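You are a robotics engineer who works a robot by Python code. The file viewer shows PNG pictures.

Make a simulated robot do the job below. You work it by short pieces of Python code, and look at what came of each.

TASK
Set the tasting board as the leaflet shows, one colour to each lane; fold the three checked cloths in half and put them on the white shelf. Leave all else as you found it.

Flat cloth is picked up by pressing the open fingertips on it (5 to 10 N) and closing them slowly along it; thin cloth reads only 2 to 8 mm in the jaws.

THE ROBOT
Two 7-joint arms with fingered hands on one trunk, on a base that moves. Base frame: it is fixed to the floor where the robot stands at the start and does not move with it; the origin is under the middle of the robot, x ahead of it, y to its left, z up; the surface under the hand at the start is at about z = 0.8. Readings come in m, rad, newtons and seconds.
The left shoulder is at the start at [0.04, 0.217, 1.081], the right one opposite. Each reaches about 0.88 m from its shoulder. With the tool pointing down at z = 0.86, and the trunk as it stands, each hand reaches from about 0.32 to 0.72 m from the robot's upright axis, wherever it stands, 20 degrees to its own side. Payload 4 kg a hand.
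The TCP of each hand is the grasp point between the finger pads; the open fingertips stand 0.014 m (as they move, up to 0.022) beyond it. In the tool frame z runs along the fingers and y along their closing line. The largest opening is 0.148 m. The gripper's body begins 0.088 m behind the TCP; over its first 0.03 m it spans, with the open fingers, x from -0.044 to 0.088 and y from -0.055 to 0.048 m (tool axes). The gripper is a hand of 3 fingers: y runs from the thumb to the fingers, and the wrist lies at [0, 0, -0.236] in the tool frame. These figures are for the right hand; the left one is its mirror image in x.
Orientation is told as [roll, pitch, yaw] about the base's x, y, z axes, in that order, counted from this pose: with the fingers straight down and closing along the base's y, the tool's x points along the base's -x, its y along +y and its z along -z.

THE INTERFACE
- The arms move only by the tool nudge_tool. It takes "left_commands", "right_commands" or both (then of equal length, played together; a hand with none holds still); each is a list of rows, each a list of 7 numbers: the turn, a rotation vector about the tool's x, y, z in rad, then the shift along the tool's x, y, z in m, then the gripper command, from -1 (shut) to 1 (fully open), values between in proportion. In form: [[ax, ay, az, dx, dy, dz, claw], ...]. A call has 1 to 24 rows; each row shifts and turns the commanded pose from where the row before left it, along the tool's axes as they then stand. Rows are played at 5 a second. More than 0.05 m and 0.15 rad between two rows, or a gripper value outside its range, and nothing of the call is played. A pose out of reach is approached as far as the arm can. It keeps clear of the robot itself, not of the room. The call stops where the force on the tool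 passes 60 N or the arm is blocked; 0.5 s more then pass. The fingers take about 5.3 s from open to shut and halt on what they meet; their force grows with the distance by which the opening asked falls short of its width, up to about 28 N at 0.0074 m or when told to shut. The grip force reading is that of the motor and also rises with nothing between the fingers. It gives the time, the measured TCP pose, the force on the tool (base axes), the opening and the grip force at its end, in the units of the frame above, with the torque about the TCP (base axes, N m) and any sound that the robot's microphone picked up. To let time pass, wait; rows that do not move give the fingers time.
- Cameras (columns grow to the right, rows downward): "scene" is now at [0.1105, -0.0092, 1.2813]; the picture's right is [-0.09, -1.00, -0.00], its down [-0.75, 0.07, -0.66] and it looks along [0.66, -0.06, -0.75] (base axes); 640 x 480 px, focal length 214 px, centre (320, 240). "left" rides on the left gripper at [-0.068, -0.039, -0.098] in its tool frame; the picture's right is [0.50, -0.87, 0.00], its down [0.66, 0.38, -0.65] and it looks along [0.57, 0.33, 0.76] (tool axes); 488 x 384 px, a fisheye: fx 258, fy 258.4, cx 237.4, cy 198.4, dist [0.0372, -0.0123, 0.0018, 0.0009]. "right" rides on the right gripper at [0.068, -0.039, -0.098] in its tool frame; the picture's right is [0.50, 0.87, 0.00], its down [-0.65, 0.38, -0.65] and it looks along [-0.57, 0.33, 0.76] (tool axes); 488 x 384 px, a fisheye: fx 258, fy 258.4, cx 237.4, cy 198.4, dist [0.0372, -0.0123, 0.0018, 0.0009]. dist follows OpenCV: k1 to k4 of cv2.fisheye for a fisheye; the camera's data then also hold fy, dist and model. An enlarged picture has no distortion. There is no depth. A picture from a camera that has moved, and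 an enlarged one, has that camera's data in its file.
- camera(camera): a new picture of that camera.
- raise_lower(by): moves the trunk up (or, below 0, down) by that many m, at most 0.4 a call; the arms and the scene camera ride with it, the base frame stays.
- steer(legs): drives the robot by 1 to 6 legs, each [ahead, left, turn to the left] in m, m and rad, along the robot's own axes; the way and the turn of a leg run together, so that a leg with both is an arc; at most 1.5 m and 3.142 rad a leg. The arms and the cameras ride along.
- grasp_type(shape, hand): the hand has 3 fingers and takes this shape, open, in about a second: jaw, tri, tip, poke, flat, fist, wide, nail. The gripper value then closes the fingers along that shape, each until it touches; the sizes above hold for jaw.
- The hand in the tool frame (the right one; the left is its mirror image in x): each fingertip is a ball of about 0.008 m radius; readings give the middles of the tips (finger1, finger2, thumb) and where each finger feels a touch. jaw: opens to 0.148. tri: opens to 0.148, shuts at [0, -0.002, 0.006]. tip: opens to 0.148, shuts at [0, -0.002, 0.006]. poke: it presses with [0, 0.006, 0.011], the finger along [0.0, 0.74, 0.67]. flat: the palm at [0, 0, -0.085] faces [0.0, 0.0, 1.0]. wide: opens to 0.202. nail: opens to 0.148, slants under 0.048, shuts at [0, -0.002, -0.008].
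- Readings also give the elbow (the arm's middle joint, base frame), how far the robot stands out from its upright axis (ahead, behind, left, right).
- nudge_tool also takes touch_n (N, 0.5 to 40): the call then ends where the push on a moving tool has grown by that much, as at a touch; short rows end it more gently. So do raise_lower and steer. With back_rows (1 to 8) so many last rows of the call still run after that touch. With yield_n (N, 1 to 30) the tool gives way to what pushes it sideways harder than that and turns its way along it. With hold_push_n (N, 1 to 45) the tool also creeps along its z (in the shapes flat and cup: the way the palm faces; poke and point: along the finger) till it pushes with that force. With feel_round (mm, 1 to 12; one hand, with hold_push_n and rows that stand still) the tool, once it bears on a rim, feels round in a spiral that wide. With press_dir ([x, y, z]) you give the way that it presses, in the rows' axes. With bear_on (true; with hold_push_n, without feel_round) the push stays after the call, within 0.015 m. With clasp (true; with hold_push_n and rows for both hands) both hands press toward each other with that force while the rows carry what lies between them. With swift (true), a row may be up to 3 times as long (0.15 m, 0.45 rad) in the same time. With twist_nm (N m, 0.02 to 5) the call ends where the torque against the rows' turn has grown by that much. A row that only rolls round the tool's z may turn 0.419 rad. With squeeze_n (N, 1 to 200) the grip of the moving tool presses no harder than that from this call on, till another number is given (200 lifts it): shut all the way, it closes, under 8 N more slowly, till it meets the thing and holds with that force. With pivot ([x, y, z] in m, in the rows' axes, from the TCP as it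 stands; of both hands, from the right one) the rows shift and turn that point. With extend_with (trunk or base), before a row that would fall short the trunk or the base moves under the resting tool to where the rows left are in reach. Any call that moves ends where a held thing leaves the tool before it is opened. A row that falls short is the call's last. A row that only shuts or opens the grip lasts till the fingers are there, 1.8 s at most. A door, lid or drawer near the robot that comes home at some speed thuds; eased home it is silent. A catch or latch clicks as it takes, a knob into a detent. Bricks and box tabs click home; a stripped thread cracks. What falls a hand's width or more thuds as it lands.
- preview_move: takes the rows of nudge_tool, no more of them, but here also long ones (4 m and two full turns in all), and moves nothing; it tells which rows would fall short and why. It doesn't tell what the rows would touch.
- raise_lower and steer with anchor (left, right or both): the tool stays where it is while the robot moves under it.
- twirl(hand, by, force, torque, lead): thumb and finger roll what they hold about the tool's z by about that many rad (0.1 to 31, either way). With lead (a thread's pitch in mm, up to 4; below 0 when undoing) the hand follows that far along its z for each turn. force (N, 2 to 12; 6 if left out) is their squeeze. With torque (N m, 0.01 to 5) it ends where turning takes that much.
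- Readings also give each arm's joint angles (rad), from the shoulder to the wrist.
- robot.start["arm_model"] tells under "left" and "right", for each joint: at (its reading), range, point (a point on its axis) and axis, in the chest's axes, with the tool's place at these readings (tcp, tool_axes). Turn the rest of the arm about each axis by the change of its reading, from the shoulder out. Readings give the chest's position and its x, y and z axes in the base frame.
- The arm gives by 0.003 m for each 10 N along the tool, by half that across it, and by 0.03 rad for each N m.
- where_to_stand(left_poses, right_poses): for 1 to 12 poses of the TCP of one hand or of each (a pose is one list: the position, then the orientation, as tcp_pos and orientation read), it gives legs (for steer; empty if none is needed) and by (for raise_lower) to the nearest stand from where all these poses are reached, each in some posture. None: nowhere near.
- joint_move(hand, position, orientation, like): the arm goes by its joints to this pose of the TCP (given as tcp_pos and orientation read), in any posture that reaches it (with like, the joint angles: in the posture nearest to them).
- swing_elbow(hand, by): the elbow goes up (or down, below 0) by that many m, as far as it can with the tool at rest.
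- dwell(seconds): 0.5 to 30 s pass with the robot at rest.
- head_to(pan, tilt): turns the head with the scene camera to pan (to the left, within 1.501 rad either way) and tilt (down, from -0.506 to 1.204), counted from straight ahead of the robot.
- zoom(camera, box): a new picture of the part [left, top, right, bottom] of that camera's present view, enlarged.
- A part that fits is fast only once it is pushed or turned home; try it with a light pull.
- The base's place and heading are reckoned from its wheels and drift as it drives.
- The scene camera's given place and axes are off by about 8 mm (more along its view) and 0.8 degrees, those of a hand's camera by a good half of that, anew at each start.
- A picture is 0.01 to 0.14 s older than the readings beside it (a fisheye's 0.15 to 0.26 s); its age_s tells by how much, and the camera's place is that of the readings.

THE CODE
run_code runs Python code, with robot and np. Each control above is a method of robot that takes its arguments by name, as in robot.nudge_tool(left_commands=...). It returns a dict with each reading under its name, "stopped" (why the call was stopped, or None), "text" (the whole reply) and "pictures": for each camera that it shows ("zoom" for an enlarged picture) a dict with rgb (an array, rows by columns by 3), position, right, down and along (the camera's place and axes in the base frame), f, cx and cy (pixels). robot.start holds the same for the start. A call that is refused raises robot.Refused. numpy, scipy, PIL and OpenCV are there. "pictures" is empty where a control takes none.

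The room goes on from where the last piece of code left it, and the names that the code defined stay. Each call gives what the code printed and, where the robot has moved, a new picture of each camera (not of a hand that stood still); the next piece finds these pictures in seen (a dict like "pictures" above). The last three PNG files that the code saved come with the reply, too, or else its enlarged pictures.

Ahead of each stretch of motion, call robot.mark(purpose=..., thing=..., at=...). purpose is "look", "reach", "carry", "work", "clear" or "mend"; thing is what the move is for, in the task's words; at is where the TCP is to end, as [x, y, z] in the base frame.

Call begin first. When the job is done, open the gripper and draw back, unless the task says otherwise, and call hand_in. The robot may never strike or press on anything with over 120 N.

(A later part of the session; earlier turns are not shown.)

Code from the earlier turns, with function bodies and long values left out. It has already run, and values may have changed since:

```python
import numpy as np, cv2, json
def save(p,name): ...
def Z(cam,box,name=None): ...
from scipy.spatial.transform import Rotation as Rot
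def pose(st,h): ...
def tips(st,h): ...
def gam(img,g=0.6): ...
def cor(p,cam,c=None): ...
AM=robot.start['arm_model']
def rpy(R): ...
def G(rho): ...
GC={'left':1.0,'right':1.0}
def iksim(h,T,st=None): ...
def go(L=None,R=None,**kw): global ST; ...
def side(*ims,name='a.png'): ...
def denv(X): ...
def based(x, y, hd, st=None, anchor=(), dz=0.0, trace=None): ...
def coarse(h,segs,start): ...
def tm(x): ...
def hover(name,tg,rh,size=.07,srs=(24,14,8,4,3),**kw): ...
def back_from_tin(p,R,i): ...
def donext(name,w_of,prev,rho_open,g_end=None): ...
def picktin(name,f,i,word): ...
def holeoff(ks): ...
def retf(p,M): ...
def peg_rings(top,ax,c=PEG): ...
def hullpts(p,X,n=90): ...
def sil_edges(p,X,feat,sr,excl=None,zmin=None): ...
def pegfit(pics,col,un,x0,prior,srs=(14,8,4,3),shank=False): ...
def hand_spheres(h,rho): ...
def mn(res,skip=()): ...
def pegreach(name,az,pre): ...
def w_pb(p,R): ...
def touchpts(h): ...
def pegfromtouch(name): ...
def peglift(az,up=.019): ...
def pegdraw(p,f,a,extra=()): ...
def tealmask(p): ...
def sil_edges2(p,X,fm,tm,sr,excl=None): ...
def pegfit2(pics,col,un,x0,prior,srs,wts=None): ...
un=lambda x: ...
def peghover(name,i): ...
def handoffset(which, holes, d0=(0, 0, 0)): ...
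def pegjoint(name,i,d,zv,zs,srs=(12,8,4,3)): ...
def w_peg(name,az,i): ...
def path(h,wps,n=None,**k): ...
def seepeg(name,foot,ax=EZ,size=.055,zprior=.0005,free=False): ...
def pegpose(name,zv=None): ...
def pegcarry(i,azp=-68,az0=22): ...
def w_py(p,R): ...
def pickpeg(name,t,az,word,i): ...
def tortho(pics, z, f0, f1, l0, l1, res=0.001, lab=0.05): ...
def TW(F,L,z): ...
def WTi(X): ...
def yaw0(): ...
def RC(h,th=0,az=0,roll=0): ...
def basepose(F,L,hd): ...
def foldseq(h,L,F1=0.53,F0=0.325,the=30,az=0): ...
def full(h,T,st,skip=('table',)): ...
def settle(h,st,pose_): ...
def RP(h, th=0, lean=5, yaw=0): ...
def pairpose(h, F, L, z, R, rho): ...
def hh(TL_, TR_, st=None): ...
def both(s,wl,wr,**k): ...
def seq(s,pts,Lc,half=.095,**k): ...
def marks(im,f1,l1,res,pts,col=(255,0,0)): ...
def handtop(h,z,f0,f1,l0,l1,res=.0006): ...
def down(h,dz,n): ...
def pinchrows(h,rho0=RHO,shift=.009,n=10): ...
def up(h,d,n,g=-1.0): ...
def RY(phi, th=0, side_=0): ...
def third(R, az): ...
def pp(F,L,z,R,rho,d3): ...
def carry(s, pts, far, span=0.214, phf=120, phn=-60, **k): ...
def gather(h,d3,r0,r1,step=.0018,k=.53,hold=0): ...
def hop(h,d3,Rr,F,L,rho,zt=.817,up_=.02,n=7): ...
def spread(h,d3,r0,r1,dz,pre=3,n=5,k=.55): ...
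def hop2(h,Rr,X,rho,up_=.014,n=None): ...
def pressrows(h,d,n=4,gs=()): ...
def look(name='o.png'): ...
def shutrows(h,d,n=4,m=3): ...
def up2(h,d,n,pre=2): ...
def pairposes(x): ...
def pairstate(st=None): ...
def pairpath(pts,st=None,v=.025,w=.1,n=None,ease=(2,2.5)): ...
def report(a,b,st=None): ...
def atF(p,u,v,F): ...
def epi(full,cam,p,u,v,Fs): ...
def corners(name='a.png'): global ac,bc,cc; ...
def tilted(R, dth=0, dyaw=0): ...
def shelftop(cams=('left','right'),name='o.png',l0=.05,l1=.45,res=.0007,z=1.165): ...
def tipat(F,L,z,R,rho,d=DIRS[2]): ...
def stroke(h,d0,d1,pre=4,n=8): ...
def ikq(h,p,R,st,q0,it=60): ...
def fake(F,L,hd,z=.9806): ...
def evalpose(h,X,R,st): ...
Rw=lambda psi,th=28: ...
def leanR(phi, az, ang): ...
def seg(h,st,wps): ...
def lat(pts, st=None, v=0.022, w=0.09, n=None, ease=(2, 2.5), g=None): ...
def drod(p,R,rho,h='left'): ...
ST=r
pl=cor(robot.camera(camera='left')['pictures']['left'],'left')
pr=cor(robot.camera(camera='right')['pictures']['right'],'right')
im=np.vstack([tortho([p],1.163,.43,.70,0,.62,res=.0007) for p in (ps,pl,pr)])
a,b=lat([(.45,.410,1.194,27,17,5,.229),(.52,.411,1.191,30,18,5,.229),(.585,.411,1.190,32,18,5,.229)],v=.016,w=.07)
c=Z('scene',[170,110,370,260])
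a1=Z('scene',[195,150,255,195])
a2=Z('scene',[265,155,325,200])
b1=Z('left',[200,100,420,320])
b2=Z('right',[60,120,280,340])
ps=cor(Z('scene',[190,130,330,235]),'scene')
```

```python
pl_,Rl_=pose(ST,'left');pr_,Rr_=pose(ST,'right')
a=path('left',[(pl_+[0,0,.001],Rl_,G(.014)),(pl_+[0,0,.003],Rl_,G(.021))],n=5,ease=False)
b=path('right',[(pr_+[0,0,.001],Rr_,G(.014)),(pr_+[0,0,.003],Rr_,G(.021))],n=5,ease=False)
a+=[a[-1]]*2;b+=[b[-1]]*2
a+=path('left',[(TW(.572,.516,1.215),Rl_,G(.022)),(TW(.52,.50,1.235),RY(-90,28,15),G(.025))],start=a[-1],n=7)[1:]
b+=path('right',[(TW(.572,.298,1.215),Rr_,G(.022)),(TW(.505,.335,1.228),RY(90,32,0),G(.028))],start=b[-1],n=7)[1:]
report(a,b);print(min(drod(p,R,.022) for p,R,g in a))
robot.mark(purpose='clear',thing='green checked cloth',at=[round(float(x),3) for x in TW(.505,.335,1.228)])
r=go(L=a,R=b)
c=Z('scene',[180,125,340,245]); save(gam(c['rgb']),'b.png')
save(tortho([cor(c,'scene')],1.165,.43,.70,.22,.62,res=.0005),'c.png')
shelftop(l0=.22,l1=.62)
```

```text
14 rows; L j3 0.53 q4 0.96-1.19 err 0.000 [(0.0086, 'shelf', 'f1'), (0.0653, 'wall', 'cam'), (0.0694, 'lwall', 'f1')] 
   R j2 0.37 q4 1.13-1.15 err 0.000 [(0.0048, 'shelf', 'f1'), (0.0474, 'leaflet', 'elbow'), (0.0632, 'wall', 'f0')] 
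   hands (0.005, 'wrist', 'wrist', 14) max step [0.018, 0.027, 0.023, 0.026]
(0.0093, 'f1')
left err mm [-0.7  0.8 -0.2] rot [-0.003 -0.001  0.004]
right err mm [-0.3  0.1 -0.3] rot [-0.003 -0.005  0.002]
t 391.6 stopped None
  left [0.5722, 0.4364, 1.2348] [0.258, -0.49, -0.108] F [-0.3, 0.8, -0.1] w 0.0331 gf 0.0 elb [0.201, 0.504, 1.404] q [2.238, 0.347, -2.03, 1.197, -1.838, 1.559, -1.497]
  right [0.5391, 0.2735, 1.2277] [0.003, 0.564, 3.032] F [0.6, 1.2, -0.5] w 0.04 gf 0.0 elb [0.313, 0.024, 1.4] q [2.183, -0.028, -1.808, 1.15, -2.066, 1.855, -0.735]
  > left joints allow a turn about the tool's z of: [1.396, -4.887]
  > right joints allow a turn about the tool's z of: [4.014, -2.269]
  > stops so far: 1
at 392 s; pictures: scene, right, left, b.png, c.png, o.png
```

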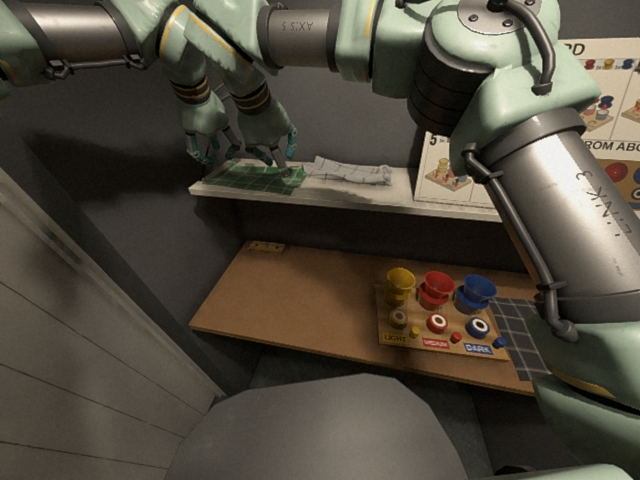

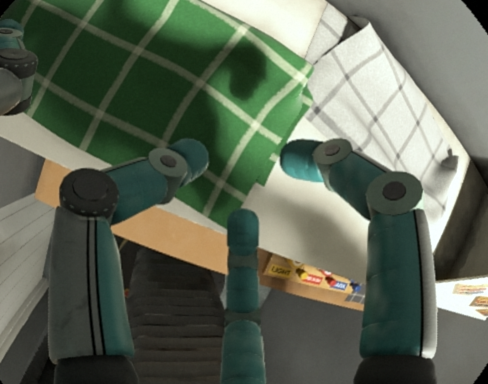

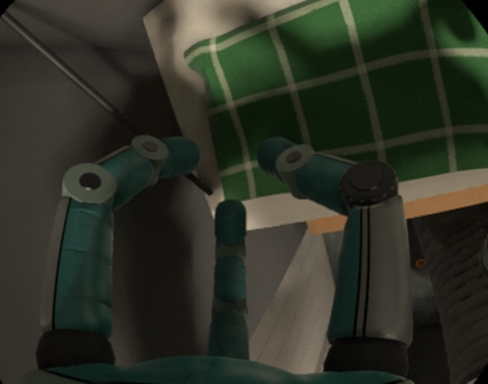

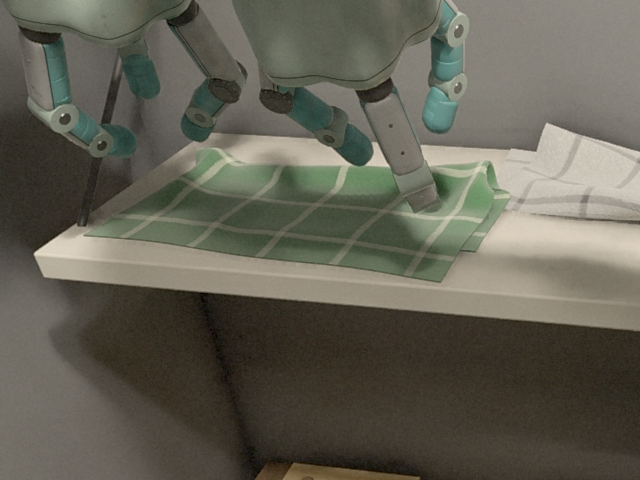

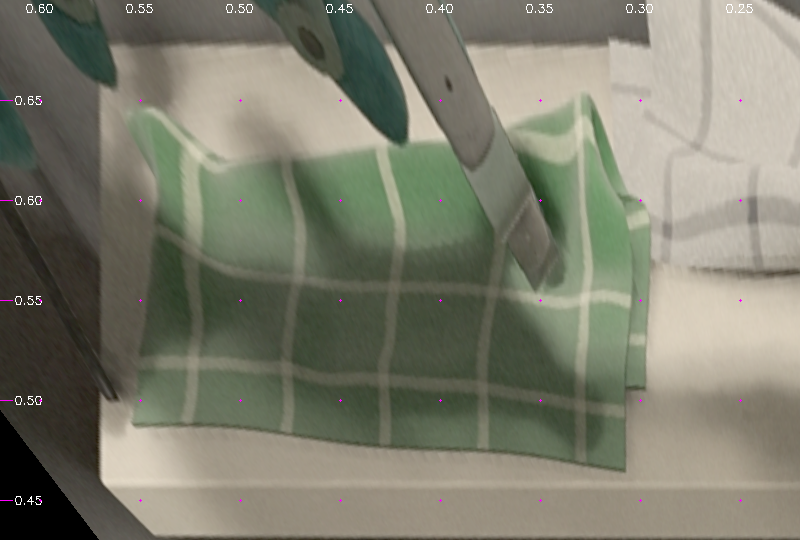

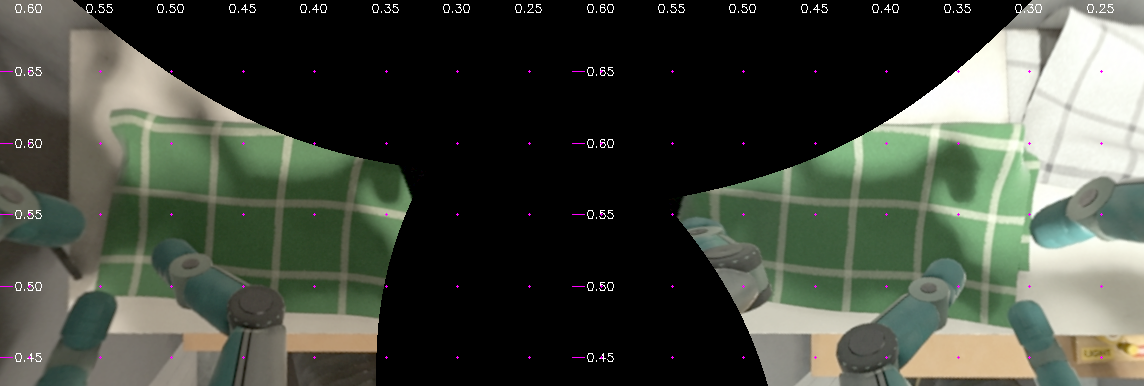

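```python
pr_,Rr_=pose(ST,'right');tp=tips(ST,'right');print(np.round(WTi(tp),4));off=tp[1]-pr_
b=path('right',[(TW(.484,.333,1.19)-off,Rr_,G(.028)),(TW(.483,.333,1.1745)-off,Rr_,G(.028))],v=.01,n=10)
a=path('left',[(TW(.49,.50,1.24),RY(-90,26,4),G(.025)),(TW(.37,.48,1.24),RY(-90,20,0),G(.03))],n=10)
report(a,b);print([hh(a[i:i+1]*2,b[i:i+1]*2)[0] for i in range(0,11)])
a1=Z('right',[150,130,290,270]);save(gam(a1['rgb']),'a.png')
save(handtop('right',1.165,.44,.56,.27,.42,res=.0002),'b.png')
```

```text
[[0.5281 0.3208 1.2359]
 [0.4876 0.3207 1.2097]
 [0.5074 0.3629 1.2227]]
10 rows; L j3 0.53 q4 1.19-1.64 err 0.000 [(0.0518, 'shelf', 'f1'), (0.0559, 'lwall', 'fore'), (0.1244, 'wall', 'cam')] 
   R j2 0.35 q4 1.14-1.19 err 0.000 [(0.0062, 'shelf', 'f1'), (0.0935, 'leaflet', 'elbow'), (0.1454, 'wall', 'f0')] 
   hands (0.006, 'wrist', 'wrist', 0) max step [0.026, 0.082, 0.005, 0.0]
[0.006, 0.009, 0.02, 0.02, 0.021, 0.023, 0.026, 0.035, 0.038, 0.031, 0.028]
at 392 s; pictures: a.png, b.png
```

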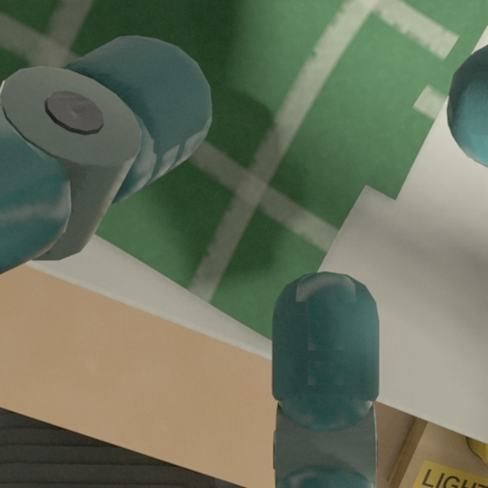

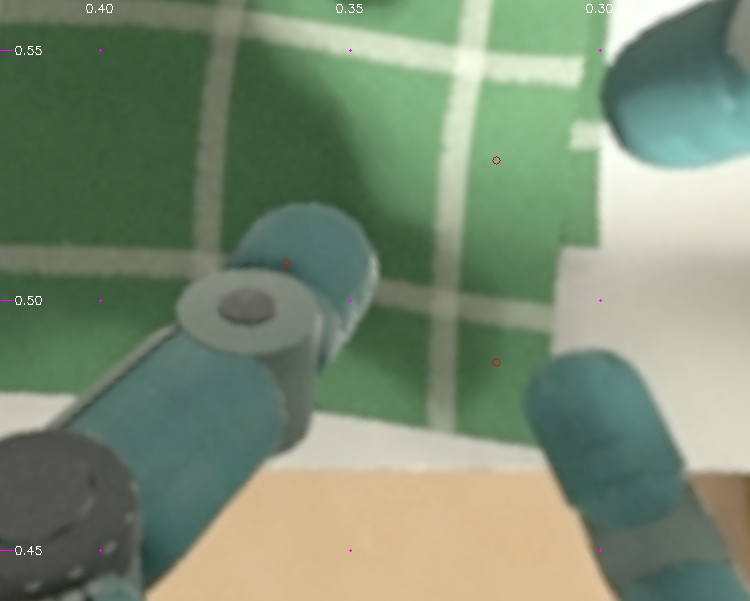

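```python
b=path('right',[(TW(.487,.334,1.19)-off,Rr_,G(.028)),(TW(.486,.335,1.174)-off,Rr_,G(.028))],v=.01,n=10)
a=path('left',[(TW(.495,.51,1.24),RY(-90,26,3),G(.025)),(TW(.37,.50,1.24),RY(-90,20,0),G(.03))],n=10)
report(a,b);assert hh(a,b)[0]>.003
robot.mark(purpose='work',thing='green checked cloth',at=[round(float(x),3) for x in TW(.508,.335,1.172)-off])
r=go(L=a,R=b)
pd=[float(x) for x in pose(ST,'right')[1].T@np.array([0,0,-1.])]
r=go(R=stroke('right',(0,0,-.002),(.023,0,0),pre=4,n=8),hold_push_n=4,press_dir=pd)
print(np.round(WTi(tips(ST,'right')),4))
c=Z('scene',[180,125,340,245]); save(gam(c['rgb']),'b.png')
save(handtop('right',1.165,.44,.64,.26,.48,res=.0003),'a.png')
```

```text
10 rows; L j3 0.53 q4 1.18-1.62 err 0.000 [(0.0477, 'lwall', 'fore'), (0.0518, 'shelf', 'f1'), (0.1244, 'wall', 'cam')] 
   R j2 0.34 q4 1.13-1.17 err 0.000 [(0.0057, 'shelf', 'f1'), (0.0947, 'leaflet', 'elbow'), (0.1454, 'wall', 'f0')] 
   hands (0.006, 'wrist', 'wrist', 0) max step [0.029, 0.086, 0.005, 0.0]
left err mm [0.4 0.4 0.8] rot [ 0.005 -0.     0.002]
right err mm [0.  0.6 0.2] rot [0. 0. 0.]
t 394.8 stopped None
  left [0.4243, 0.453, 1.2408] [0.005, -0.349, -0.113] F [0.1, 0.6, -0.1] w 0.0425 gf 0.1 elb [0.107, 0.603, 1.405] q [2.388, 0.7, -1.95, 1.618, -1.672, 1.716, -1.559]
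  right [0.5391, 0.2885, 1.1922] [0.003, 0.564, 3.032] F [0.3, 1.4, -0.8] w 0.04 gf 0.2 elb [0.324, 0.034, 1.377] q [2.112, -0.049, -1.792, 1.175, -2.126, 1.836, -0.667]
  > left joints allow a turn about the tool's z of: [1.396, -4.538]
  > right joints allow a turn about the tool's z of: [4.014, -2.269]
  > stops so far: 1
right err mm [-2.4 -0.2 -2.1] rot [-0.001  0.006 -0.001]
t 397.6 stopped None
  right [0.5596, 0.2857, 1.1881] [0.005, 0.558, 3.032] F [-1.3, 2.0, 5.5] w 0.0396 gf 0.1 elb [0.328, 0.039, 1.368] q [2.086, -0.061, -1.81, 1.084, -2.117, 1.81, -0.73]
  > right joints allow a turn about the tool's z of: [4.014, -2.269]
  > stops so far: 1
[[0.5471 0.3352 1.1962]
 [0.5065 0.3351 1.1702]
 [0.5264 0.3773 1.1831]]
at 398 s; pictures: scene, right, left, b.png, a.png
```

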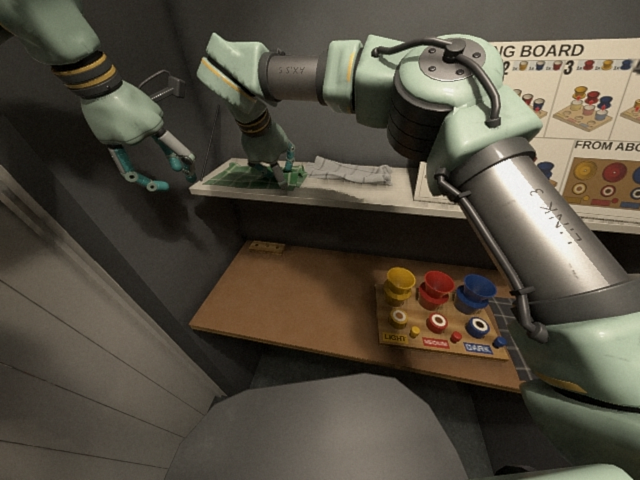

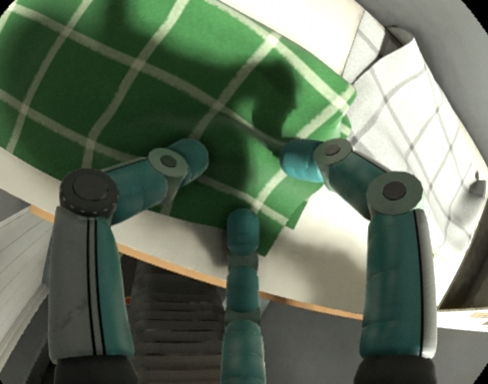

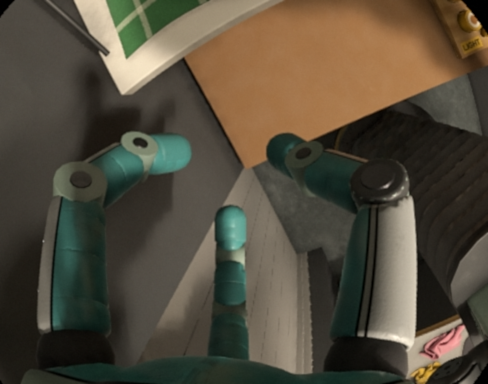

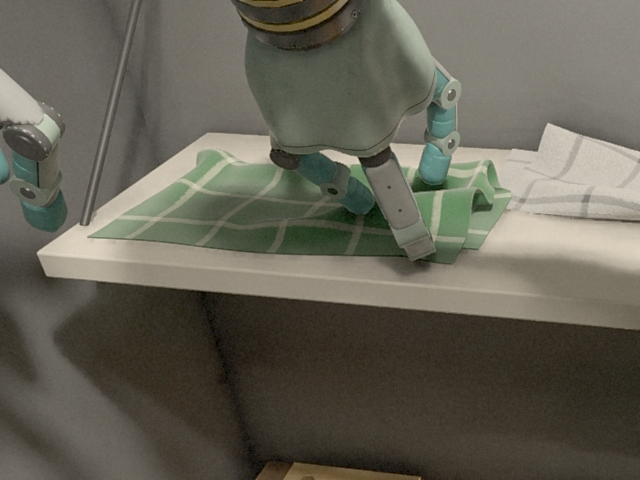

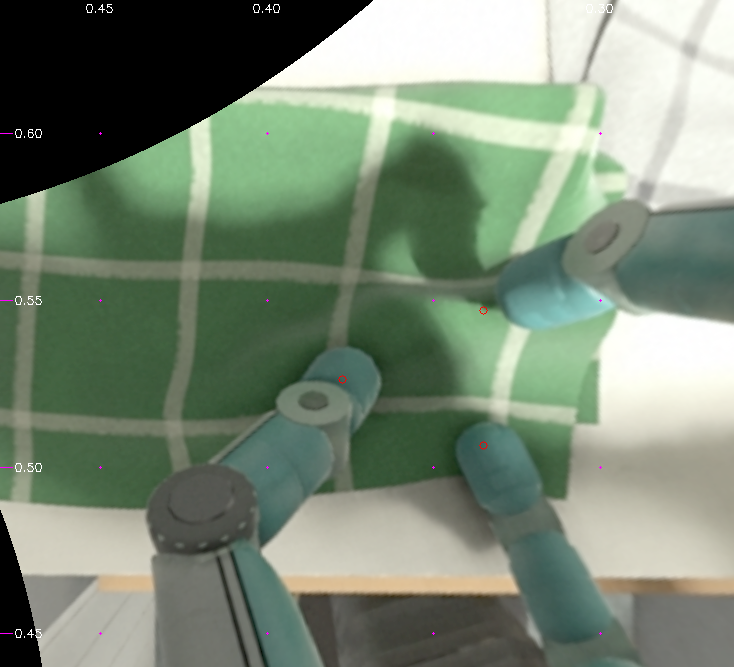

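```python
pr_,Rr_=pose(ST,'right');tp=tips(ST,'right');ft=np.array(ST['right_fingertips'])[1]
def rock(th1,n=8,sd=0):
    T=[(pr_,Rr_,GC['right'])];u=np.cumsum(np.minimum(1,np.minimum((np.arange(n)+.5)/2,(n-np.arange(n)-.5)/2)));u/=u[-1]
    R1=RY(90,th1,sd);rv=Rot.from_matrix(R1@Rr_.T).as_rotvec()
    for x in u:
        R=Rot.from_rotvec(rv*x).as_matrix()@Rr_;T.append((tp[1]-R@ft,R,GC['right']))
    return T
for th in (18,12,6):
    T=rock(th);print(th,full('right',T,ST),np.round(WTi(T[-1][0]+np.array(ST['right_fingertips'])@T[-1][1].T),4).tolist())
a1=Z('scene',[265,155,325,200]);save(gam(a1['rgb']),'a.png')
```

```text
18 j2 0.25 q4 0.68-1.08 err 0.000 [(0.0004, 'shelf', 'f1'), (0.0947, 'leaflet', 'elbow'), (0.1009, 'wall', 'cam')] [[0.5522, 0.335, 1.1856], [0.5065, 0.3351, 1.1702], [0.529, 0.3772, 1.1781]]
12 j2 0.11 q4 0.29-1.08 err 0.000 [(-0.0003, 'shelf', 'f1'), (0.0869, 'wall', 'cam'), (0.0947, 'leaflet', 'elbow')] [[0.5535, 0.335, 1.1807], [0.5065, 0.3351, 1.1702], [0.5297, 0.3772, 1.1757]]
6 j2 0.00 q4 0.03-1.18 err 0.206 [(-0.001, 'shelf', 'f1'), (0.0737, 'wall', 'cam'), (0.0947, 'leaflet', 'elbow')] [[0.5544, 0.335, 1.1758], [0.5065, 0.3351, 1.1702], [0.5301, 0.3772, 1.1732]]
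at 398 s; pictures: a.png
```

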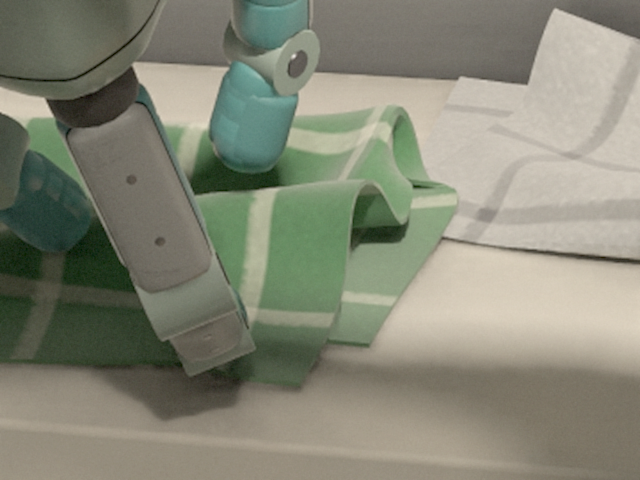

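```python
off=tp[1]-pr_
b=path('right',[(TW(.511,.334,1.1775)-off,Rr_,G(.028)),(TW(.535,.331,1.177)-off,Rr_),(TW(.572,.330,1.177)-off,Rr_)],v=.007)
print(full('right',b,ST),len(b))
robot.mark(purpose='work',thing='green checked cloth',at=[round(float(x),3) for x in b[-1][0]])
r=go(R=b)
print(np.round(WTi(tips(ST,'right')),4))
a1=Z('scene',[255,145,335,205]);save(gam(a1['rgb']),'b.png')
save(handtop('right',1.165,.44,.66,.26,.48,res=.0003),'a.png')
```

```text
j2 0.26 q4 0.69-1.08 err 0.000 [(0.0019, 'shelf', 'f1'), (0.0608, 'wall', 'f0'), (0.0947, 'leaflet', 'elbow')] 14
right err mm [ 2.   0.  -2.8] rot [-0.    -0.004 -0.   ]
t 401.3 stopped None
  right [0.6261, 0.2732, 1.1921] [0.005, 0.562, 3.032] F [0.5, 1.6, -0.8] w 0.0392 gf 0.0 elb [0.33, 0.066, 1.344] q [2.021, -0.133, -1.843, 0.716, -2.082, 1.749, -0.984]
  > right joints allow a turn about the tool's z of: [4.189, -1.92]
  > stops so far: 1
[[0.6134 0.3312 1.2004]
 [0.5741 0.3302 1.1742]
 [0.5939 0.3724 1.1871]]
at 401 s; pictures: scene, right, b.png, a.png
```

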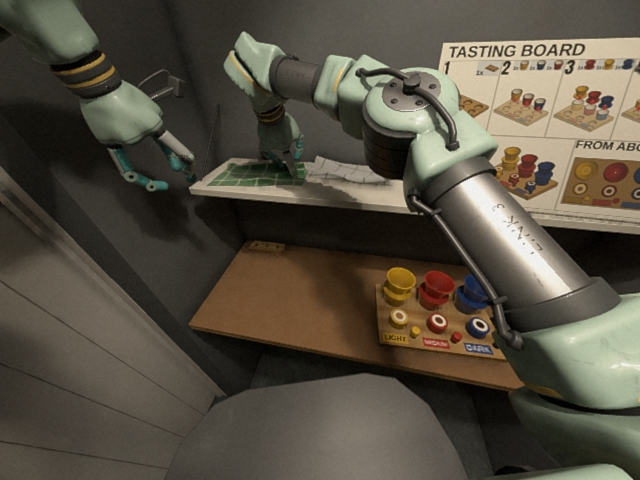

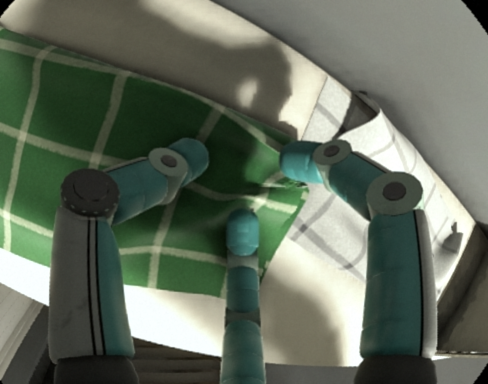

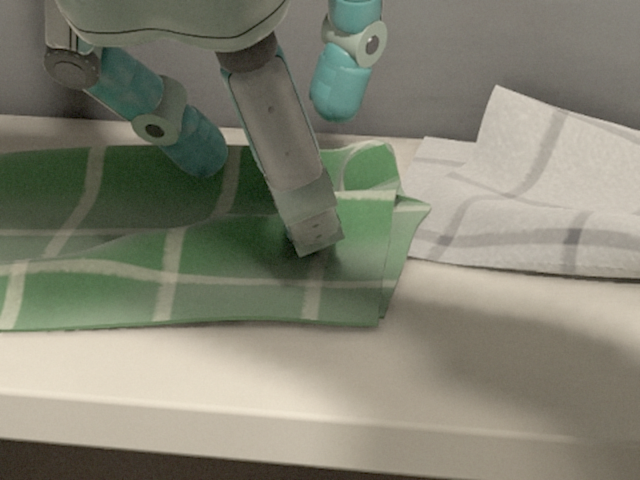

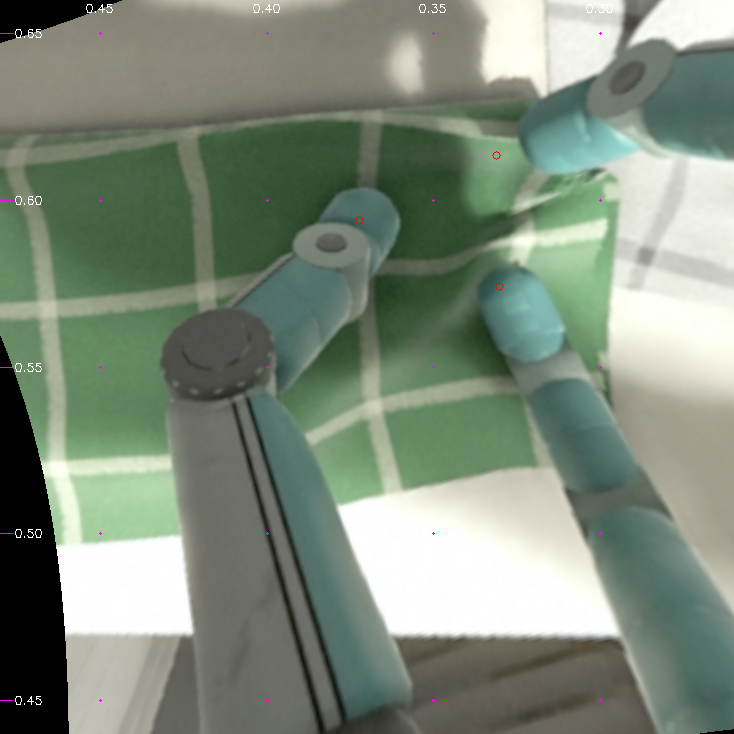

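```python
pr_,Rr_=pose(ST,'right')
b=path('right',[(pr_+TW(-.008,0,.026)-TW(0,0,0),Rr_,G(.028)),(TW(.53,.33,1.24),RY(90,30,0)),(TW(.47,.30,1.245),RY(85,25,0),G(.03))],v=.02)
a=[(*pose(ST,'left'),GC['left'])]*len(b);report(a,b);assert hh(a,b)[0]>.01
robot.mark(purpose='clear',thing='green checked cloth',at=[round(float(x),3) for x in b[-1][0]])
r=go(R=b)
c=Z('scene',[190,135,330,210]); save(gam(c['rgb']),'b.png')
save(tortho([cor(c,'scene')],1.165,.43,.70,.22,.62,res=.0005),'c.png')
save(handtop('right',1.165,.44,.69,.22,.6,res=.0005),'a.png')
```

```text
10 rows; L j1 0.58 q4 1.61-1.61 err 0.000 [(0.0619, 'lwall', 'fore'), (0.098, 'shelf', 'f0'), (0.2624, 'wall', 'cam')] 
   R j2 0.24 q4 0.66-1.24 err 0.000 [(0.0058, 'shelf', 'f1'), (0.0589, 'wall', 'f0'), (0.0896, 'leaflet', 'elbow')] 
   hands (0.06, 'cam', 'wrist', 0) max step [0.0, 0.0, 0.022, 0.036]
right err mm [-0.7 -0.6  0. ] rot [-0.003 -0.003  0.003]
t 404.2 stopped None
  right [0.4999, 0.2419, 1.245] [-0.038, 0.438, 2.936] F [0.5, 1.4, -0.5] w 0.0425 gf 0.0 elb [0.31, -0.012, 1.417] q [2.236, 0.068, -1.759, 1.251, -1.983, 1.962, -0.696]
  > right joints allow a turn about the tool's z of: [4.014, -2.269]
  > stops so far: 1
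at 404 s; pictures: scene, right, b.png, c.png, a.png
```

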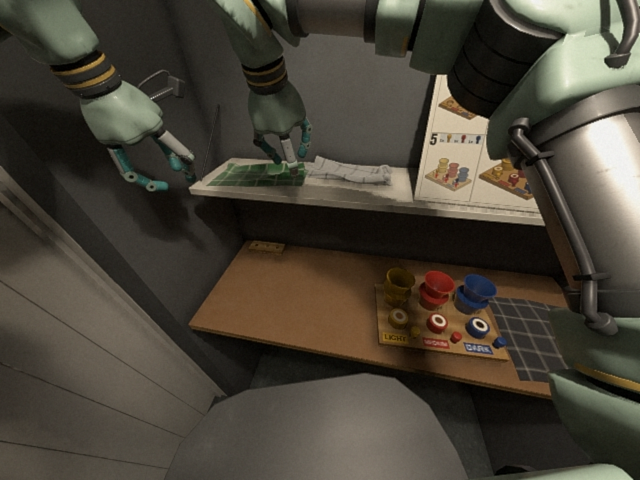

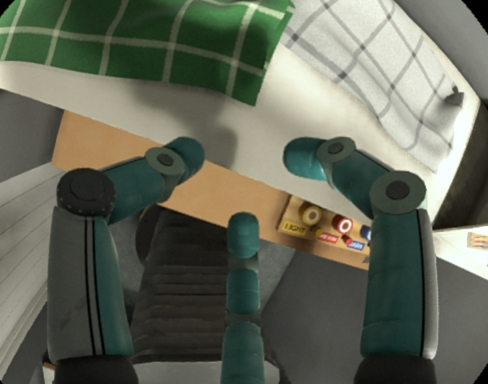

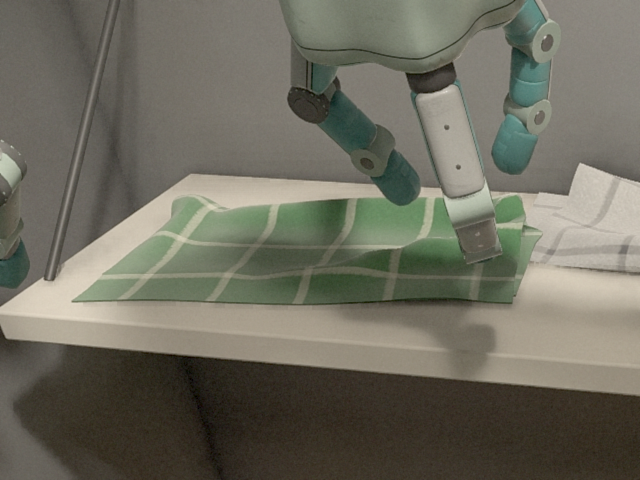

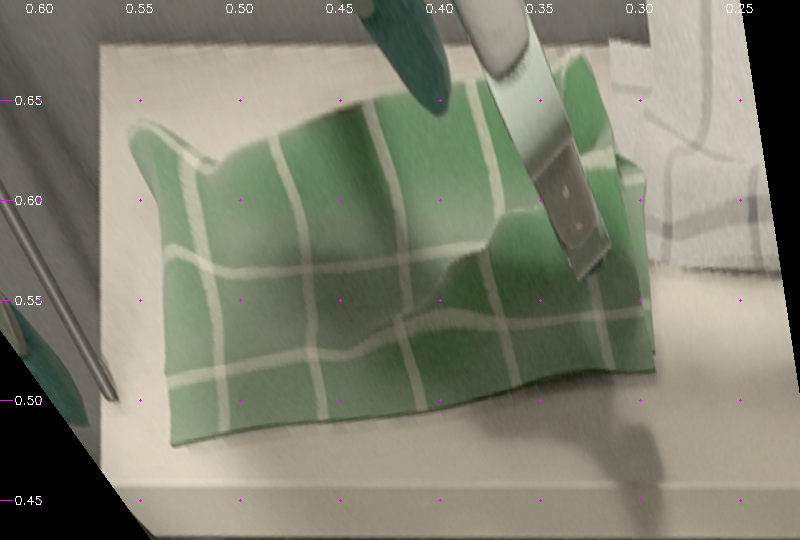

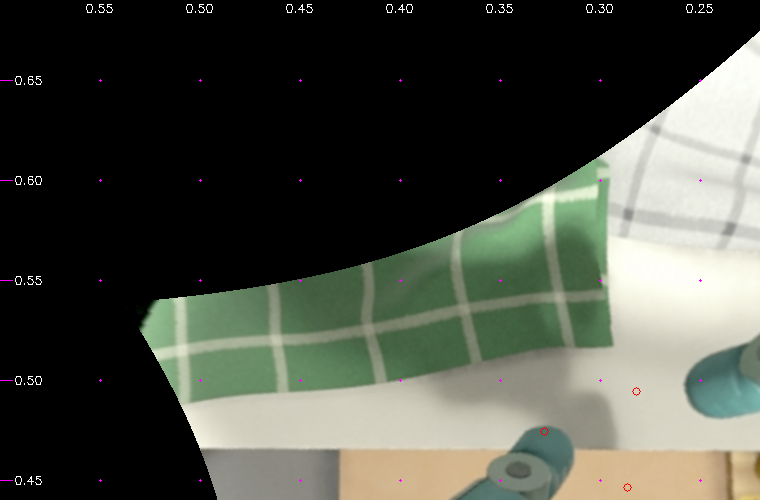

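```python
a1=Z('left',[70,0,210,110]);a2=Z('scene',[195,150,255,195]);side(gam(a1['rgb']),gam(a2['rgb']),name='a.png')
b1=Z('right',[180,0,340,120]);b2=Z('scene',[265,150,325,195]);side(gam(b1['rgb']),gam(b2['rgb']),name='b.png')
```

```text
at 404 s; pictures: a.png, b.png
```

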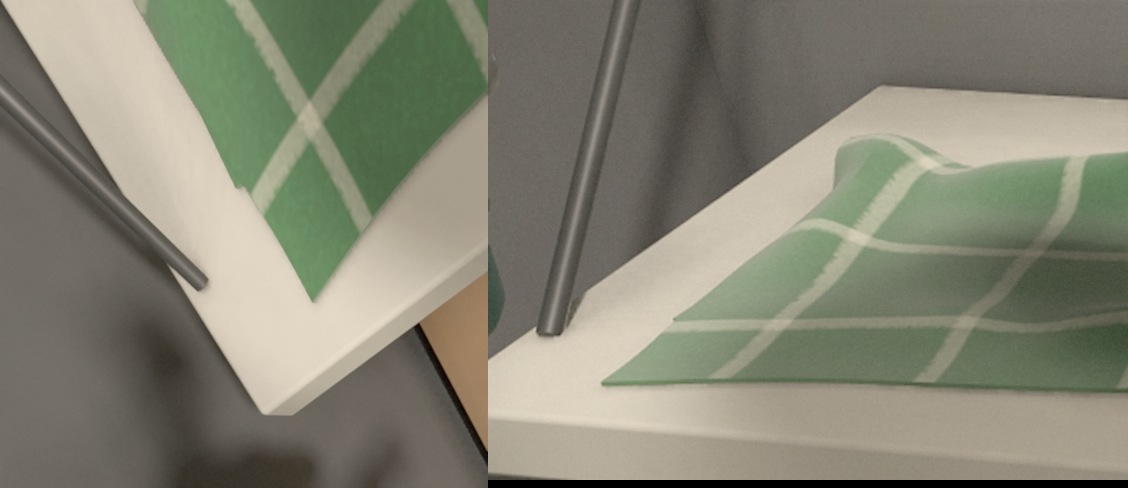

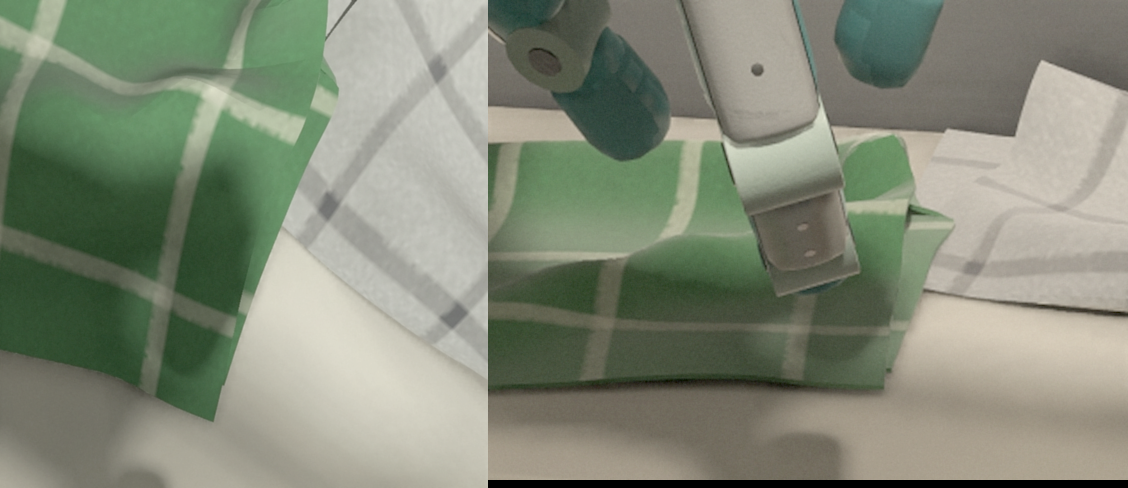

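```python
def tocur(X,R,bp,st=None,dz=0):
    # pose given for the base at bp -> the same pose relative to the robot at its present stand
    st=st or ST;x0,y0,h0=st['robot x, y, heading'];x,y,h=bp;Rz=Rot.from_euler('z',h0-h).as_matrix()
    return np.array([x0,y0,dz])+Rz@(X-[x,y,0]),Rz@R
def armenv(h,T,st):
    sim=iksim(h,T,st);lim=np.array(AM[h]['range']);Q=np.array([s[0] for s in sim]);mg=np.minimum(Q-lim[:,0],lim[:,1]-Q).min(0);res={}
    for q,P,e in sim:
        F=np.linspace(P[3],P[5],8)[:-1];rad=np.array([.07,.058,.05,.045,.04,.04,.045])
        for k,d in denv(F).items(): res[k]=min(res.get(k,9),(d-rad).min())
    s=dict(st);s[h+'_joint angles']=Q[-1];s[h+'_tcp_pos']=T[-1][0];s[h+'_orientation']=rpy(T[-1][1])
    return s,mg,Q[:,3].min(),max(x[2] for x in sim),res,WTi(sim[-1][1][3])
def trial(Fb,Lb,hd,dz=-.22,Ff=.44,verbose=False):
    bp=basepose(Fb,Lb,hd);out={}
    pre={'right':(TW(.25,-.37,1.0),RY(0,5)),'left':(TW(.35,-.19,1.0),RY(-165,5))}
    s=ST
    for h in pre:
        X,R=tocur(*pre[h],bp,dz=-dz);s=armenv(h,coarse(h,[[(X,R)]],(*pose(s,h),0)),s)[0]
    s=based(*bp,s,dz=dz)
    Tr=coarse('right',[[(TW(.3125,-.415,.817),RY(0))],[(TW(Ff-.228,-.415,.83),RY(0))]],(*pose(s,'right'),0))
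    Tl=coarse('left',[[(TW(.39,-.38,.95),RY(-180,5))],[(TW(.40,-.415,.85),RY(-180))],[(TW(Ff,-.415,.817),RY(-180))]],(*pose(s,'left'),0))
    _,mr,q4r,er,rr,elr=armenv('right',Tr,s);_,ml,q4l,el,rl,ell=armenv('left',Tl,s)
    return 'R mg j%d %.2f wall %.3f elb %s | L mg j%d %.2f q4 %.2f err %.3f shelf %.3f elb %s'%(mr.argmin()+1,mr.min(),rr['rwall'],np.round(elr,2),ml.argmin()+1,ml.min(),q4l,el,rl['shelf'],np.round(ell,2))
import time;t0=time.time()
for hd in (-.6,-.8,-1.0):
    for Fb,Lb in ((0,0),(0,-.05),(-.04,-.05),(.04,.02),(.04,-.03)):
        print(Fb,Lb,hd,trial(Fb,Lb,hd))
print(time.time()-t0)
```

```text
0 0 -0.6 R mg j4 0.39 wall -0.042 elb [-0.03 -0.56  1.06] | L mg j2 0.07 q4 0.49 err 0.000 shelf 0.011 elb [ 0.35 -0.15  1.04]
0 -0.05 -0.6 R mg j4 0.29 wall -0.086 elb [ 0.   -0.6   1.05] | L mg j2 0.30 q4 1.00 err 0.000 shelf -0.005 elb [ 0.42 -0.14  1.08]
-0.04 -0.05 -0.6 R mg j4 0.43 wall -0.077 elb [-0.01 -0.59  1.06] | L mg j2 0.30 q4 0.83 err 0.000 shelf 0.023 elb [ 0.37 -0.14  1.07]
0.04 0.02 -0.6 R mg j4 0.32 wall -0.027 elb [-0.04 -0.54  1.05] | L mg j2 0.00 q4 0.45 err 0.008 shelf -0.001 elb [ 0.37 -0.14  1.04]
0.04 -0.03 -0.6 R mg j4 0.21 wall -0.075 elb [-0.01 -0.59  1.05] | L mg j2 0.22 q4 1.00 err 0.000 shelf -0.023 elb [ 0.43 -0.14  1.08]
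0 0 -0.8 R mg j4 0.56 wall -0.016 elb [-0.04 -0.53  1.06] | L mg j2 0.43 q4 1.00 err 0.000 shelf -0.020 elb [ 0.43 -0.14  1.08]
0 -0.05 -0.8 R mg j4 0.46 wall -0.060 elb [-0.02 -0.57  1.06] | L mg j1 0.45 q4 1.30 err 0.000 shelf -0.051 elb [ 0.47 -0.14  1.1 ]
-0.04 -0.05 -0.8 R mg j4 0.60 wall -0.048 elb [-0.03 -0.56  1.06] | L mg j1 0.45 q4 1.18 err 0.000 shelf -0.019 elb [ 0.43 -0.14  1.09]
0.04 0.02 -0.8 R mg j4 0.49 wall -0.003 elb [-0.05 -0.52  1.06] | L mg j2 0.34 q4 0.97 err 0.000 shelf -0.034 elb [ 0.45 -0.14  1.08]
0.04 -0.03 -0.8 R mg j4 0.37 wall -0.050 elb [-0.02 -0.56  1.06] | L mg j4 0.48 q4 1.29 err 0.000 shelf -0.069 elb [ 0.49 -0.14  1.1 ]
0 0 -1.0 R mg j2 0.49 wall 0.019 elb [-0.06 -0.49  1.07] | L mg j1 0.42 q4 1.30 err 0.000 shelf -0.064 elb [ 0.48 -0.14  1.09]
0 -0.05 -1.0 R mg j2 0.46 wall -0.026 elb [-0.04 -0.54  1.07] | L mg j1 0.34 q4 1.54 err 0.000 shelf -0.076 elb [ 0.5  -0.15  1.1 ]
-0.04 -0.05 -1.0 R mg j2 0.34 wall -0.012 elb [-0.04 -0.53  1.07] | L mg j1 0.32 q4 1.44 err 0.000 shelf -0.058 elb [ 0.47 -0.14  1.1 ]
0.04 0.02 -1.0 R mg j2 0.61 wall 0.029 elb [-0.06 -0.48  1.07] | L mg j1 0.46 q4 1.28 err 0.000 shelf -0.076 elb [ 0.5  -0.14  1.09]
0.04 -0.03 -1.0 R mg j4 0.54 wall -0.018 elb [-0.04 -0.53  1.07] | L mg j4 0.35 q4 1.54 err 0.000 shelf -0.073 elb [ 0.53 -0.15  1.1 ]
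0.866030216217041
at 404 s; pictures: none, as the robot has not moved
```

```python
for dz in (-.22,-.27):
  print('dz',dz)
  for hd in (-.85,-1.0,-1.15):
    for Fb,Lb in ((-.05,.02),(-.09,0),(-.09,.03),(-.13,-.02),(-.05,.05)):
        print(Fb,Lb,hd,trial(Fb,Lb,hd,dz=dz))
```

```text
dz -0.22
-0.05 0.02 -0.85 R mg j2 0.56 wall 0.024 elb [-0.06 -0.49  1.07] | L mg j2 0.45 q4 0.72 err 0.000 shelf 0.002 elb [ 0.37 -0.14  1.06]
-0.09 0 -0.85 R mg j2 0.42 wall 0.022 elb [-0.06 -0.49  1.07] | L mg j3 0.48 q4 0.68 err 0.000 shelf 0.021 elb [ 0.35 -0.15  1.06]
-0.09 0.03 -0.85 R mg j2 0.42 wall 0.049 elb [-0.06 -0.46  1.07] | L mg j4 0.00 q4 0.03 err 0.010 shelf 0.027 elb [ 0.24 -0.2   0.97]
-0.13 -0.02 -0.85 R mg j2 0.25 wall 0.026 elb [-0.06 -0.49  1.07] | L mg j3 0.45 q4 0.59 err 0.000 shelf 0.042 elb [ 0.32 -0.16  1.05]
-0.05 0.05 -0.85 R mg j2 0.56 wall 0.052 elb [-0.06 -0.46  1.07] | L mg j4 0.00 q4 0.03 err 0.009 shelf 0.009 elb [ 0.28 -0.18  0.99]
-0.05 0.02 -1.0 R mg j2 0.33 wall 0.054 elb [-0.06 -0.46  1.07] | L mg j1 0.43 q4 1.03 err 0.000 shelf -0.020 elb [ 0.42 -0.14  1.08]
-0.09 0 -1.0 R mg j2 0.17 wall 0.054 elb [-0.06 -0.46  1.07] | L mg j1 0.39 q4 1.01 err 0.000 shelf -0.007 elb [ 0.4  -0.14  1.08]
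-0.09 0.03 -1.0 R mg j2 0.13 wall 0.083 elb [-0.07 -0.43  1.07] | L mg j1 0.44 q4 0.78 err 0.000 shelf -0.000 elb [ 0.37 -0.14  1.06]
-0.13 -0.02 -1.0 R mg j2 0.00 wall 0.076 elb [-0.05 -0.39  1.16] | L mg j1 0.34 q4 0.95 err 0.000 shelf 0.018 elb [ 0.37 -0.15  1.07]
-0.05 0.05 -1.0 R mg j2 0.32 wall 0.083 elb [-0.07 -0.43  1.07] | L mg j3 0.47 q4 0.80 err 0.000 shelf -0.013 elb [ 0.39 -0.14  1.06]
-0.05 0.02 -1.15 R mg j2 0.08 wall 0.088 elb [-0.07 -0.43  1.07] | L mg j1 0.31 q4 1.26 err 0.000 shelf -0.042 elb [ 0.45 -0.14  1.09]
-0.09 0 -1.15 R mg j2 0.00 wall 0.059 elb [-0.07 -0.41  1.1 ] | L mg j1 0.24 q4 1.23 err 0.000 shelf -0.038 elb [ 0.43 -0.14  1.08]
-0.09 0.03 -1.15 R mg j2 0.00 wall 0.040 elb [-0.07 -0.39  1.06] | L mg j1 0.31 q4 1.06 err 0.000 shelf -0.029 elb [ 0.41 -0.14  1.08]
-0.13 -0.02 -1.15 R mg j2 0.00 wall 0.000 elb [-0.07 -0.41  1.04] | L mg j1 0.16 q4 1.18 err 0.000 shelf -0.009 elb [ 0.4  -0.14  1.08]
-0.05 0.05 -1.15 R mg j2 0.02 wall 0.119 elb [-0.07 -0.39  1.07] | L mg j1 0.37 q4 1.08 err 0.000 shelf -0.035 elb [ 0.43 -0.14  1.08]
dz -0.27
-0.05 0.02 -0.85 R mg j2 0.54 wall 0.035 elb [-0.06 -0.48  1.05] | L mg j2 0.40 q4 0.60 err 0.000 shelf 0.006 elb [ 0.36 -0.15  1.03]
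-0.09 0 -0.85 R mg j2 0.40 wall 0.033 elb [-0.06 -0.48  1.05] | L mg j1 0.41 q4 0.56 err 0.000 shelf 0.032 elb [ 0.33 -0.16  1.03]
-0.09 0.03 -0.85 R mg j2 0.39 wall 0.060 elb [-0.06 -0.45  1.05] | L mg j3 0.28 q4 0.34 err 0.159 shelf 0.039 elb [ 0.32 -0.12  1.06]
-0.13 -0.02 -0.85 R mg j2 0.22 wall 0.037 elb [-0.06 -0.48  1.05] | L mg j7 0.34 q4 0.43 err 0.000 shelf 0.045 elb [ 0.3  -0.17  1.02]
-0.05 0.05 -0.85 R mg j2 0.54 wall 0.063 elb [-0.06 -0.45  1.05] | L mg j4 0.00 q4 0.03 err 0.175 shelf 0.014 elb [ 0.31 -0.16  1.  ]
-0.05 0.02 -1.0 R mg j2 0.31 wall 0.065 elb [-0.07 -0.45  1.05] | L mg j1 0.34 q4 0.96 err 0.000 shelf -0.022 elb [ 0.41 -0.14  1.05]
-0.09 0 -1.0 R mg j2 0.13 wall 0.067 elb [-0.07 -0.45  1.05] | L mg j1 0.30 q4 0.93 err 0.000 shelf 0.004 elb [ 0.38 -0.14  1.05]
-0.09 0.03 -1.0 R mg j2 0.07 wall 0.099 elb [-0.07 -0.41  1.06] | L mg j1 0.35 q4 0.68 err 0.000 shelf 0.011 elb [ 0.35 -0.15  1.04]
-0.13 -0.02 -1.0 R mg j2 0.00 wall 0.042 elb [-0.05 -0.45  0.98] | L mg j1 0.26 q4 0.88 err 0.000 shelf 0.036 elb [ 0.36 -0.15  1.05]
-0.05 0.05 -1.0 R mg j2 0.29 wall 0.094 elb [-0.07 -0.42  1.05] | L mg j1 0.39 q4 0.70 err 0.000 shelf -0.014 elb [ 0.38 -0.14  1.04]
-0.05 0.02 -1.15 R mg j2 0.04 wall 0.100 elb [-0.07 -0.41  1.05] | L mg j1 0.22 q4 1.20 err 0.000 shelf -0.050 elb [ 0.44 -0.14  1.06]
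-0.09 0 -1.15 R mg j2 0.00 wall 0.015 elb [-0.05 -0.42  0.98] | L mg j1 0.15 q4 1.17 err 0.000 shelf -0.021 elb [ 0.42 -0.14  1.06]
-0.09 0.03 -1.15 R mg j2 0.00 wall 0.095 elb [-0.06 -0.34  1.09] | L mg j1 0.22 q4 0.99 err 0.000 shelf -0.015 elb [ 0.4  -0.14  1.05]
-0.13 -0.02 -1.15 R mg j2 0.00 wall 0.139 elb [-0.04 -0.3   1.09] | L mg j1 0.08 q4 1.12 err 0.000 shelf 0.013 elb [ 0.39 -0.14  1.05]
-0.05 0.05 -1.15 R mg j2 0.00 wall 0.116 elb [-0.06 -0.37  1.08] | L mg j1 0.28 q4 1.01 err 0.000 shelf -0.041 elb [ 0.42 -0.14  1.05]
at 404 s; pictures: none, as the robot has not moved
```

```python
def trial(Fb,Lb,hd,dz=-.22,Ff=.41,Lf=-.415):
    bp=basepose(Fb,Lb,hd);out={}
    pre={'right':(TW(.22,-.37,1.0),RY(0,5)),'left':(TW(.30,-.19,1.0),RY(-165,5))}
    s=ST
    for h in pre:
        X,R=tocur(*pre[h],bp,dz=-dz);s=armenv(h,coarse(h,[[(X,R)]],(*pose(s,h),0)),s)[0]
    s=based(*bp,s,dz=dz)
    Tr=coarse('right',[[(TW(.3125,-.415,.817),RY(0))],[(TW(Ff-.228,Lf,.83),RY(0))]],(*pose(s,'right'),0))
    Tl=coarse('left',[[(TW(.36,-.37,.97),RY(-180,5))],[(TW(.38,Lf,.85),RY(-180))],[(TW(Ff,Lf,.817),RY(-180))]],(*pose(s,'left'),0))
    _,mr,q4r,er,rr,elr=armenv('right',Tr,s);_,ml,q4l,el,rl,ell=armenv('left',Tl,s)
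    return 'R mg j%d %.2f q4 %.2f wall %.3f elb %s | L mg j%d %.2f q4 %.2f err %.3f shelf %.3f elb %s'%(mr.argmin()+1,mr.min(),q4r,rr['rwall'],np.round(elr,2),ml.argmin()+1,ml.min(),q4l,el,rl['shelf'],np.round(ell,2))
for dz in (-.23,):
  for hd in (-.8,-.87,-.94):
    for Fb,Lb in ((-.08,.02),(-.10,0),(-.12,0),(-.12,-.02),(-.10,.015)):
        print(Fb,Lb,hd,trial(Fb,Lb,hd,dz=dz))
```

```text
-0.08 0.02 -0.8 R mg j2 0.53 q4 1.12 wall 0.018 elb [-0.09 -0.5   1.06] | L mg j2 0.33 q4 0.54 err 0.000 shelf 0.040 elb [ 0.32 -0.15  1.04]
-0.1 0 -0.8 R mg j2 0.46 q4 1.05 wall 0.007 elb [-0.08 -0.51  1.06] | L mg j2 0.42 q4 0.65 err 0.000 shelf 0.049 elb [ 0.32 -0.15  1.05]
-0.12 0 -0.8 R mg j2 0.38 q4 0.89 wall 0.015 elb [-0.08 -0.5   1.06] | L mg j2 0.38 q4 0.48 err 0.000 shelf 0.063 elb [ 0.29 -0.16  1.04]
-0.12 -0.02 -0.8 R mg j2 0.38 q4 0.96 wall -0.002 elb [-0.08 -0.52  1.06] | L mg j1 0.47 q4 0.73 err 0.000 shelf 0.059 elb [ 0.32 -0.15  1.06]
-0.1 0.015 -0.8 R mg j2 0.46 q4 1.00 wall 0.020 elb [-0.09 -0.49  1.06] | L mg j2 0.31 q4 0.42 err 0.000 shelf 0.052 elb [ 0.3  -0.16  1.03]
-0.08 0.02 -0.87 R mg j2 0.42 q4 1.00 wall 0.030 elb [-0.09 -0.48  1.06] | L mg j2 0.48 q4 0.75 err 0.000 shelf 0.028 elb [ 0.35 -0.14  1.06]
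-0.1 0 -0.87 R mg j2 0.35 q4 0.93 wall 0.020 elb [-0.09 -0.49  1.06] | L mg j1 0.46 q4 0.83 err 0.000 shelf 0.036 elb [ 0.35 -0.14  1.06]
-0.12 0 -0.87 R mg j2 0.25 q4 0.74 wall 0.029 elb [-0.09 -0.48  1.07] | L mg j1 0.46 q4 0.72 err 0.000 shelf 0.050 elb [ 0.33 -0.15  1.06]
-0.12 -0.02 -0.87 R mg j2 0.26 q4 0.83 wall 0.011 elb [-0.08 -0.5   1.06] | L mg j1 0.43 q4 0.89 err 0.000 shelf 0.046 elb [ 0.34 -0.14  1.07]
-0.1 0.015 -0.87 R mg j2 0.34 q4 0.87 wall 0.033 elb [-0.09 -0.48  1.06] | L mg j1 0.48 q4 0.69 err 0.000 shelf 0.039 elb [ 0.33 -0.15  1.05]
-0.08 0.02 -0.94 R mg j2 0.31 q4 0.88 wall 0.044 elb [-0.09 -0.47  1.07] | L mg j1 0.45 q4 0.91 err 0.000 shelf 0.016 elb [ 0.37 -0.14  1.07]
-0.1 0 -0.94 R mg j2 0.22 q4 0.78 wall 0.034 elb [-0.09 -0.48  1.07] | L mg j1 0.42 q4 0.97 err 0.000 shelf 0.023 elb [ 0.37 -0.14  1.07]
-0.12 0 -0.94 R mg j2 0.10 q4 0.54 wall 0.046 elb [-0.09 -0.47  1.07] | L mg j1 0.42 q4 0.88 err 0.000 shelf 0.036 elb [ 0.35 -0.14  1.07]
-0.12 -0.02 -0.94 R mg j2 0.13 q4 0.66 wall 0.027 elb [-0.09 -0.49  1.07] | L mg j1 0.38 q4 1.02 err 0.000 shelf 0.032 elb [ 0.36 -0.14  1.07]
-0.1 0.015 -0.94 R mg j2 0.21 q4 0.71 wall 0.048 elb [-0.09 -0.46  1.07] | L mg j1 0.44 q4 0.86 err 0.000 shelf 0.026 elb [ 0.36 -0.14  1.06]
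at 404 s; pictures: none, as the robot has not moved
```

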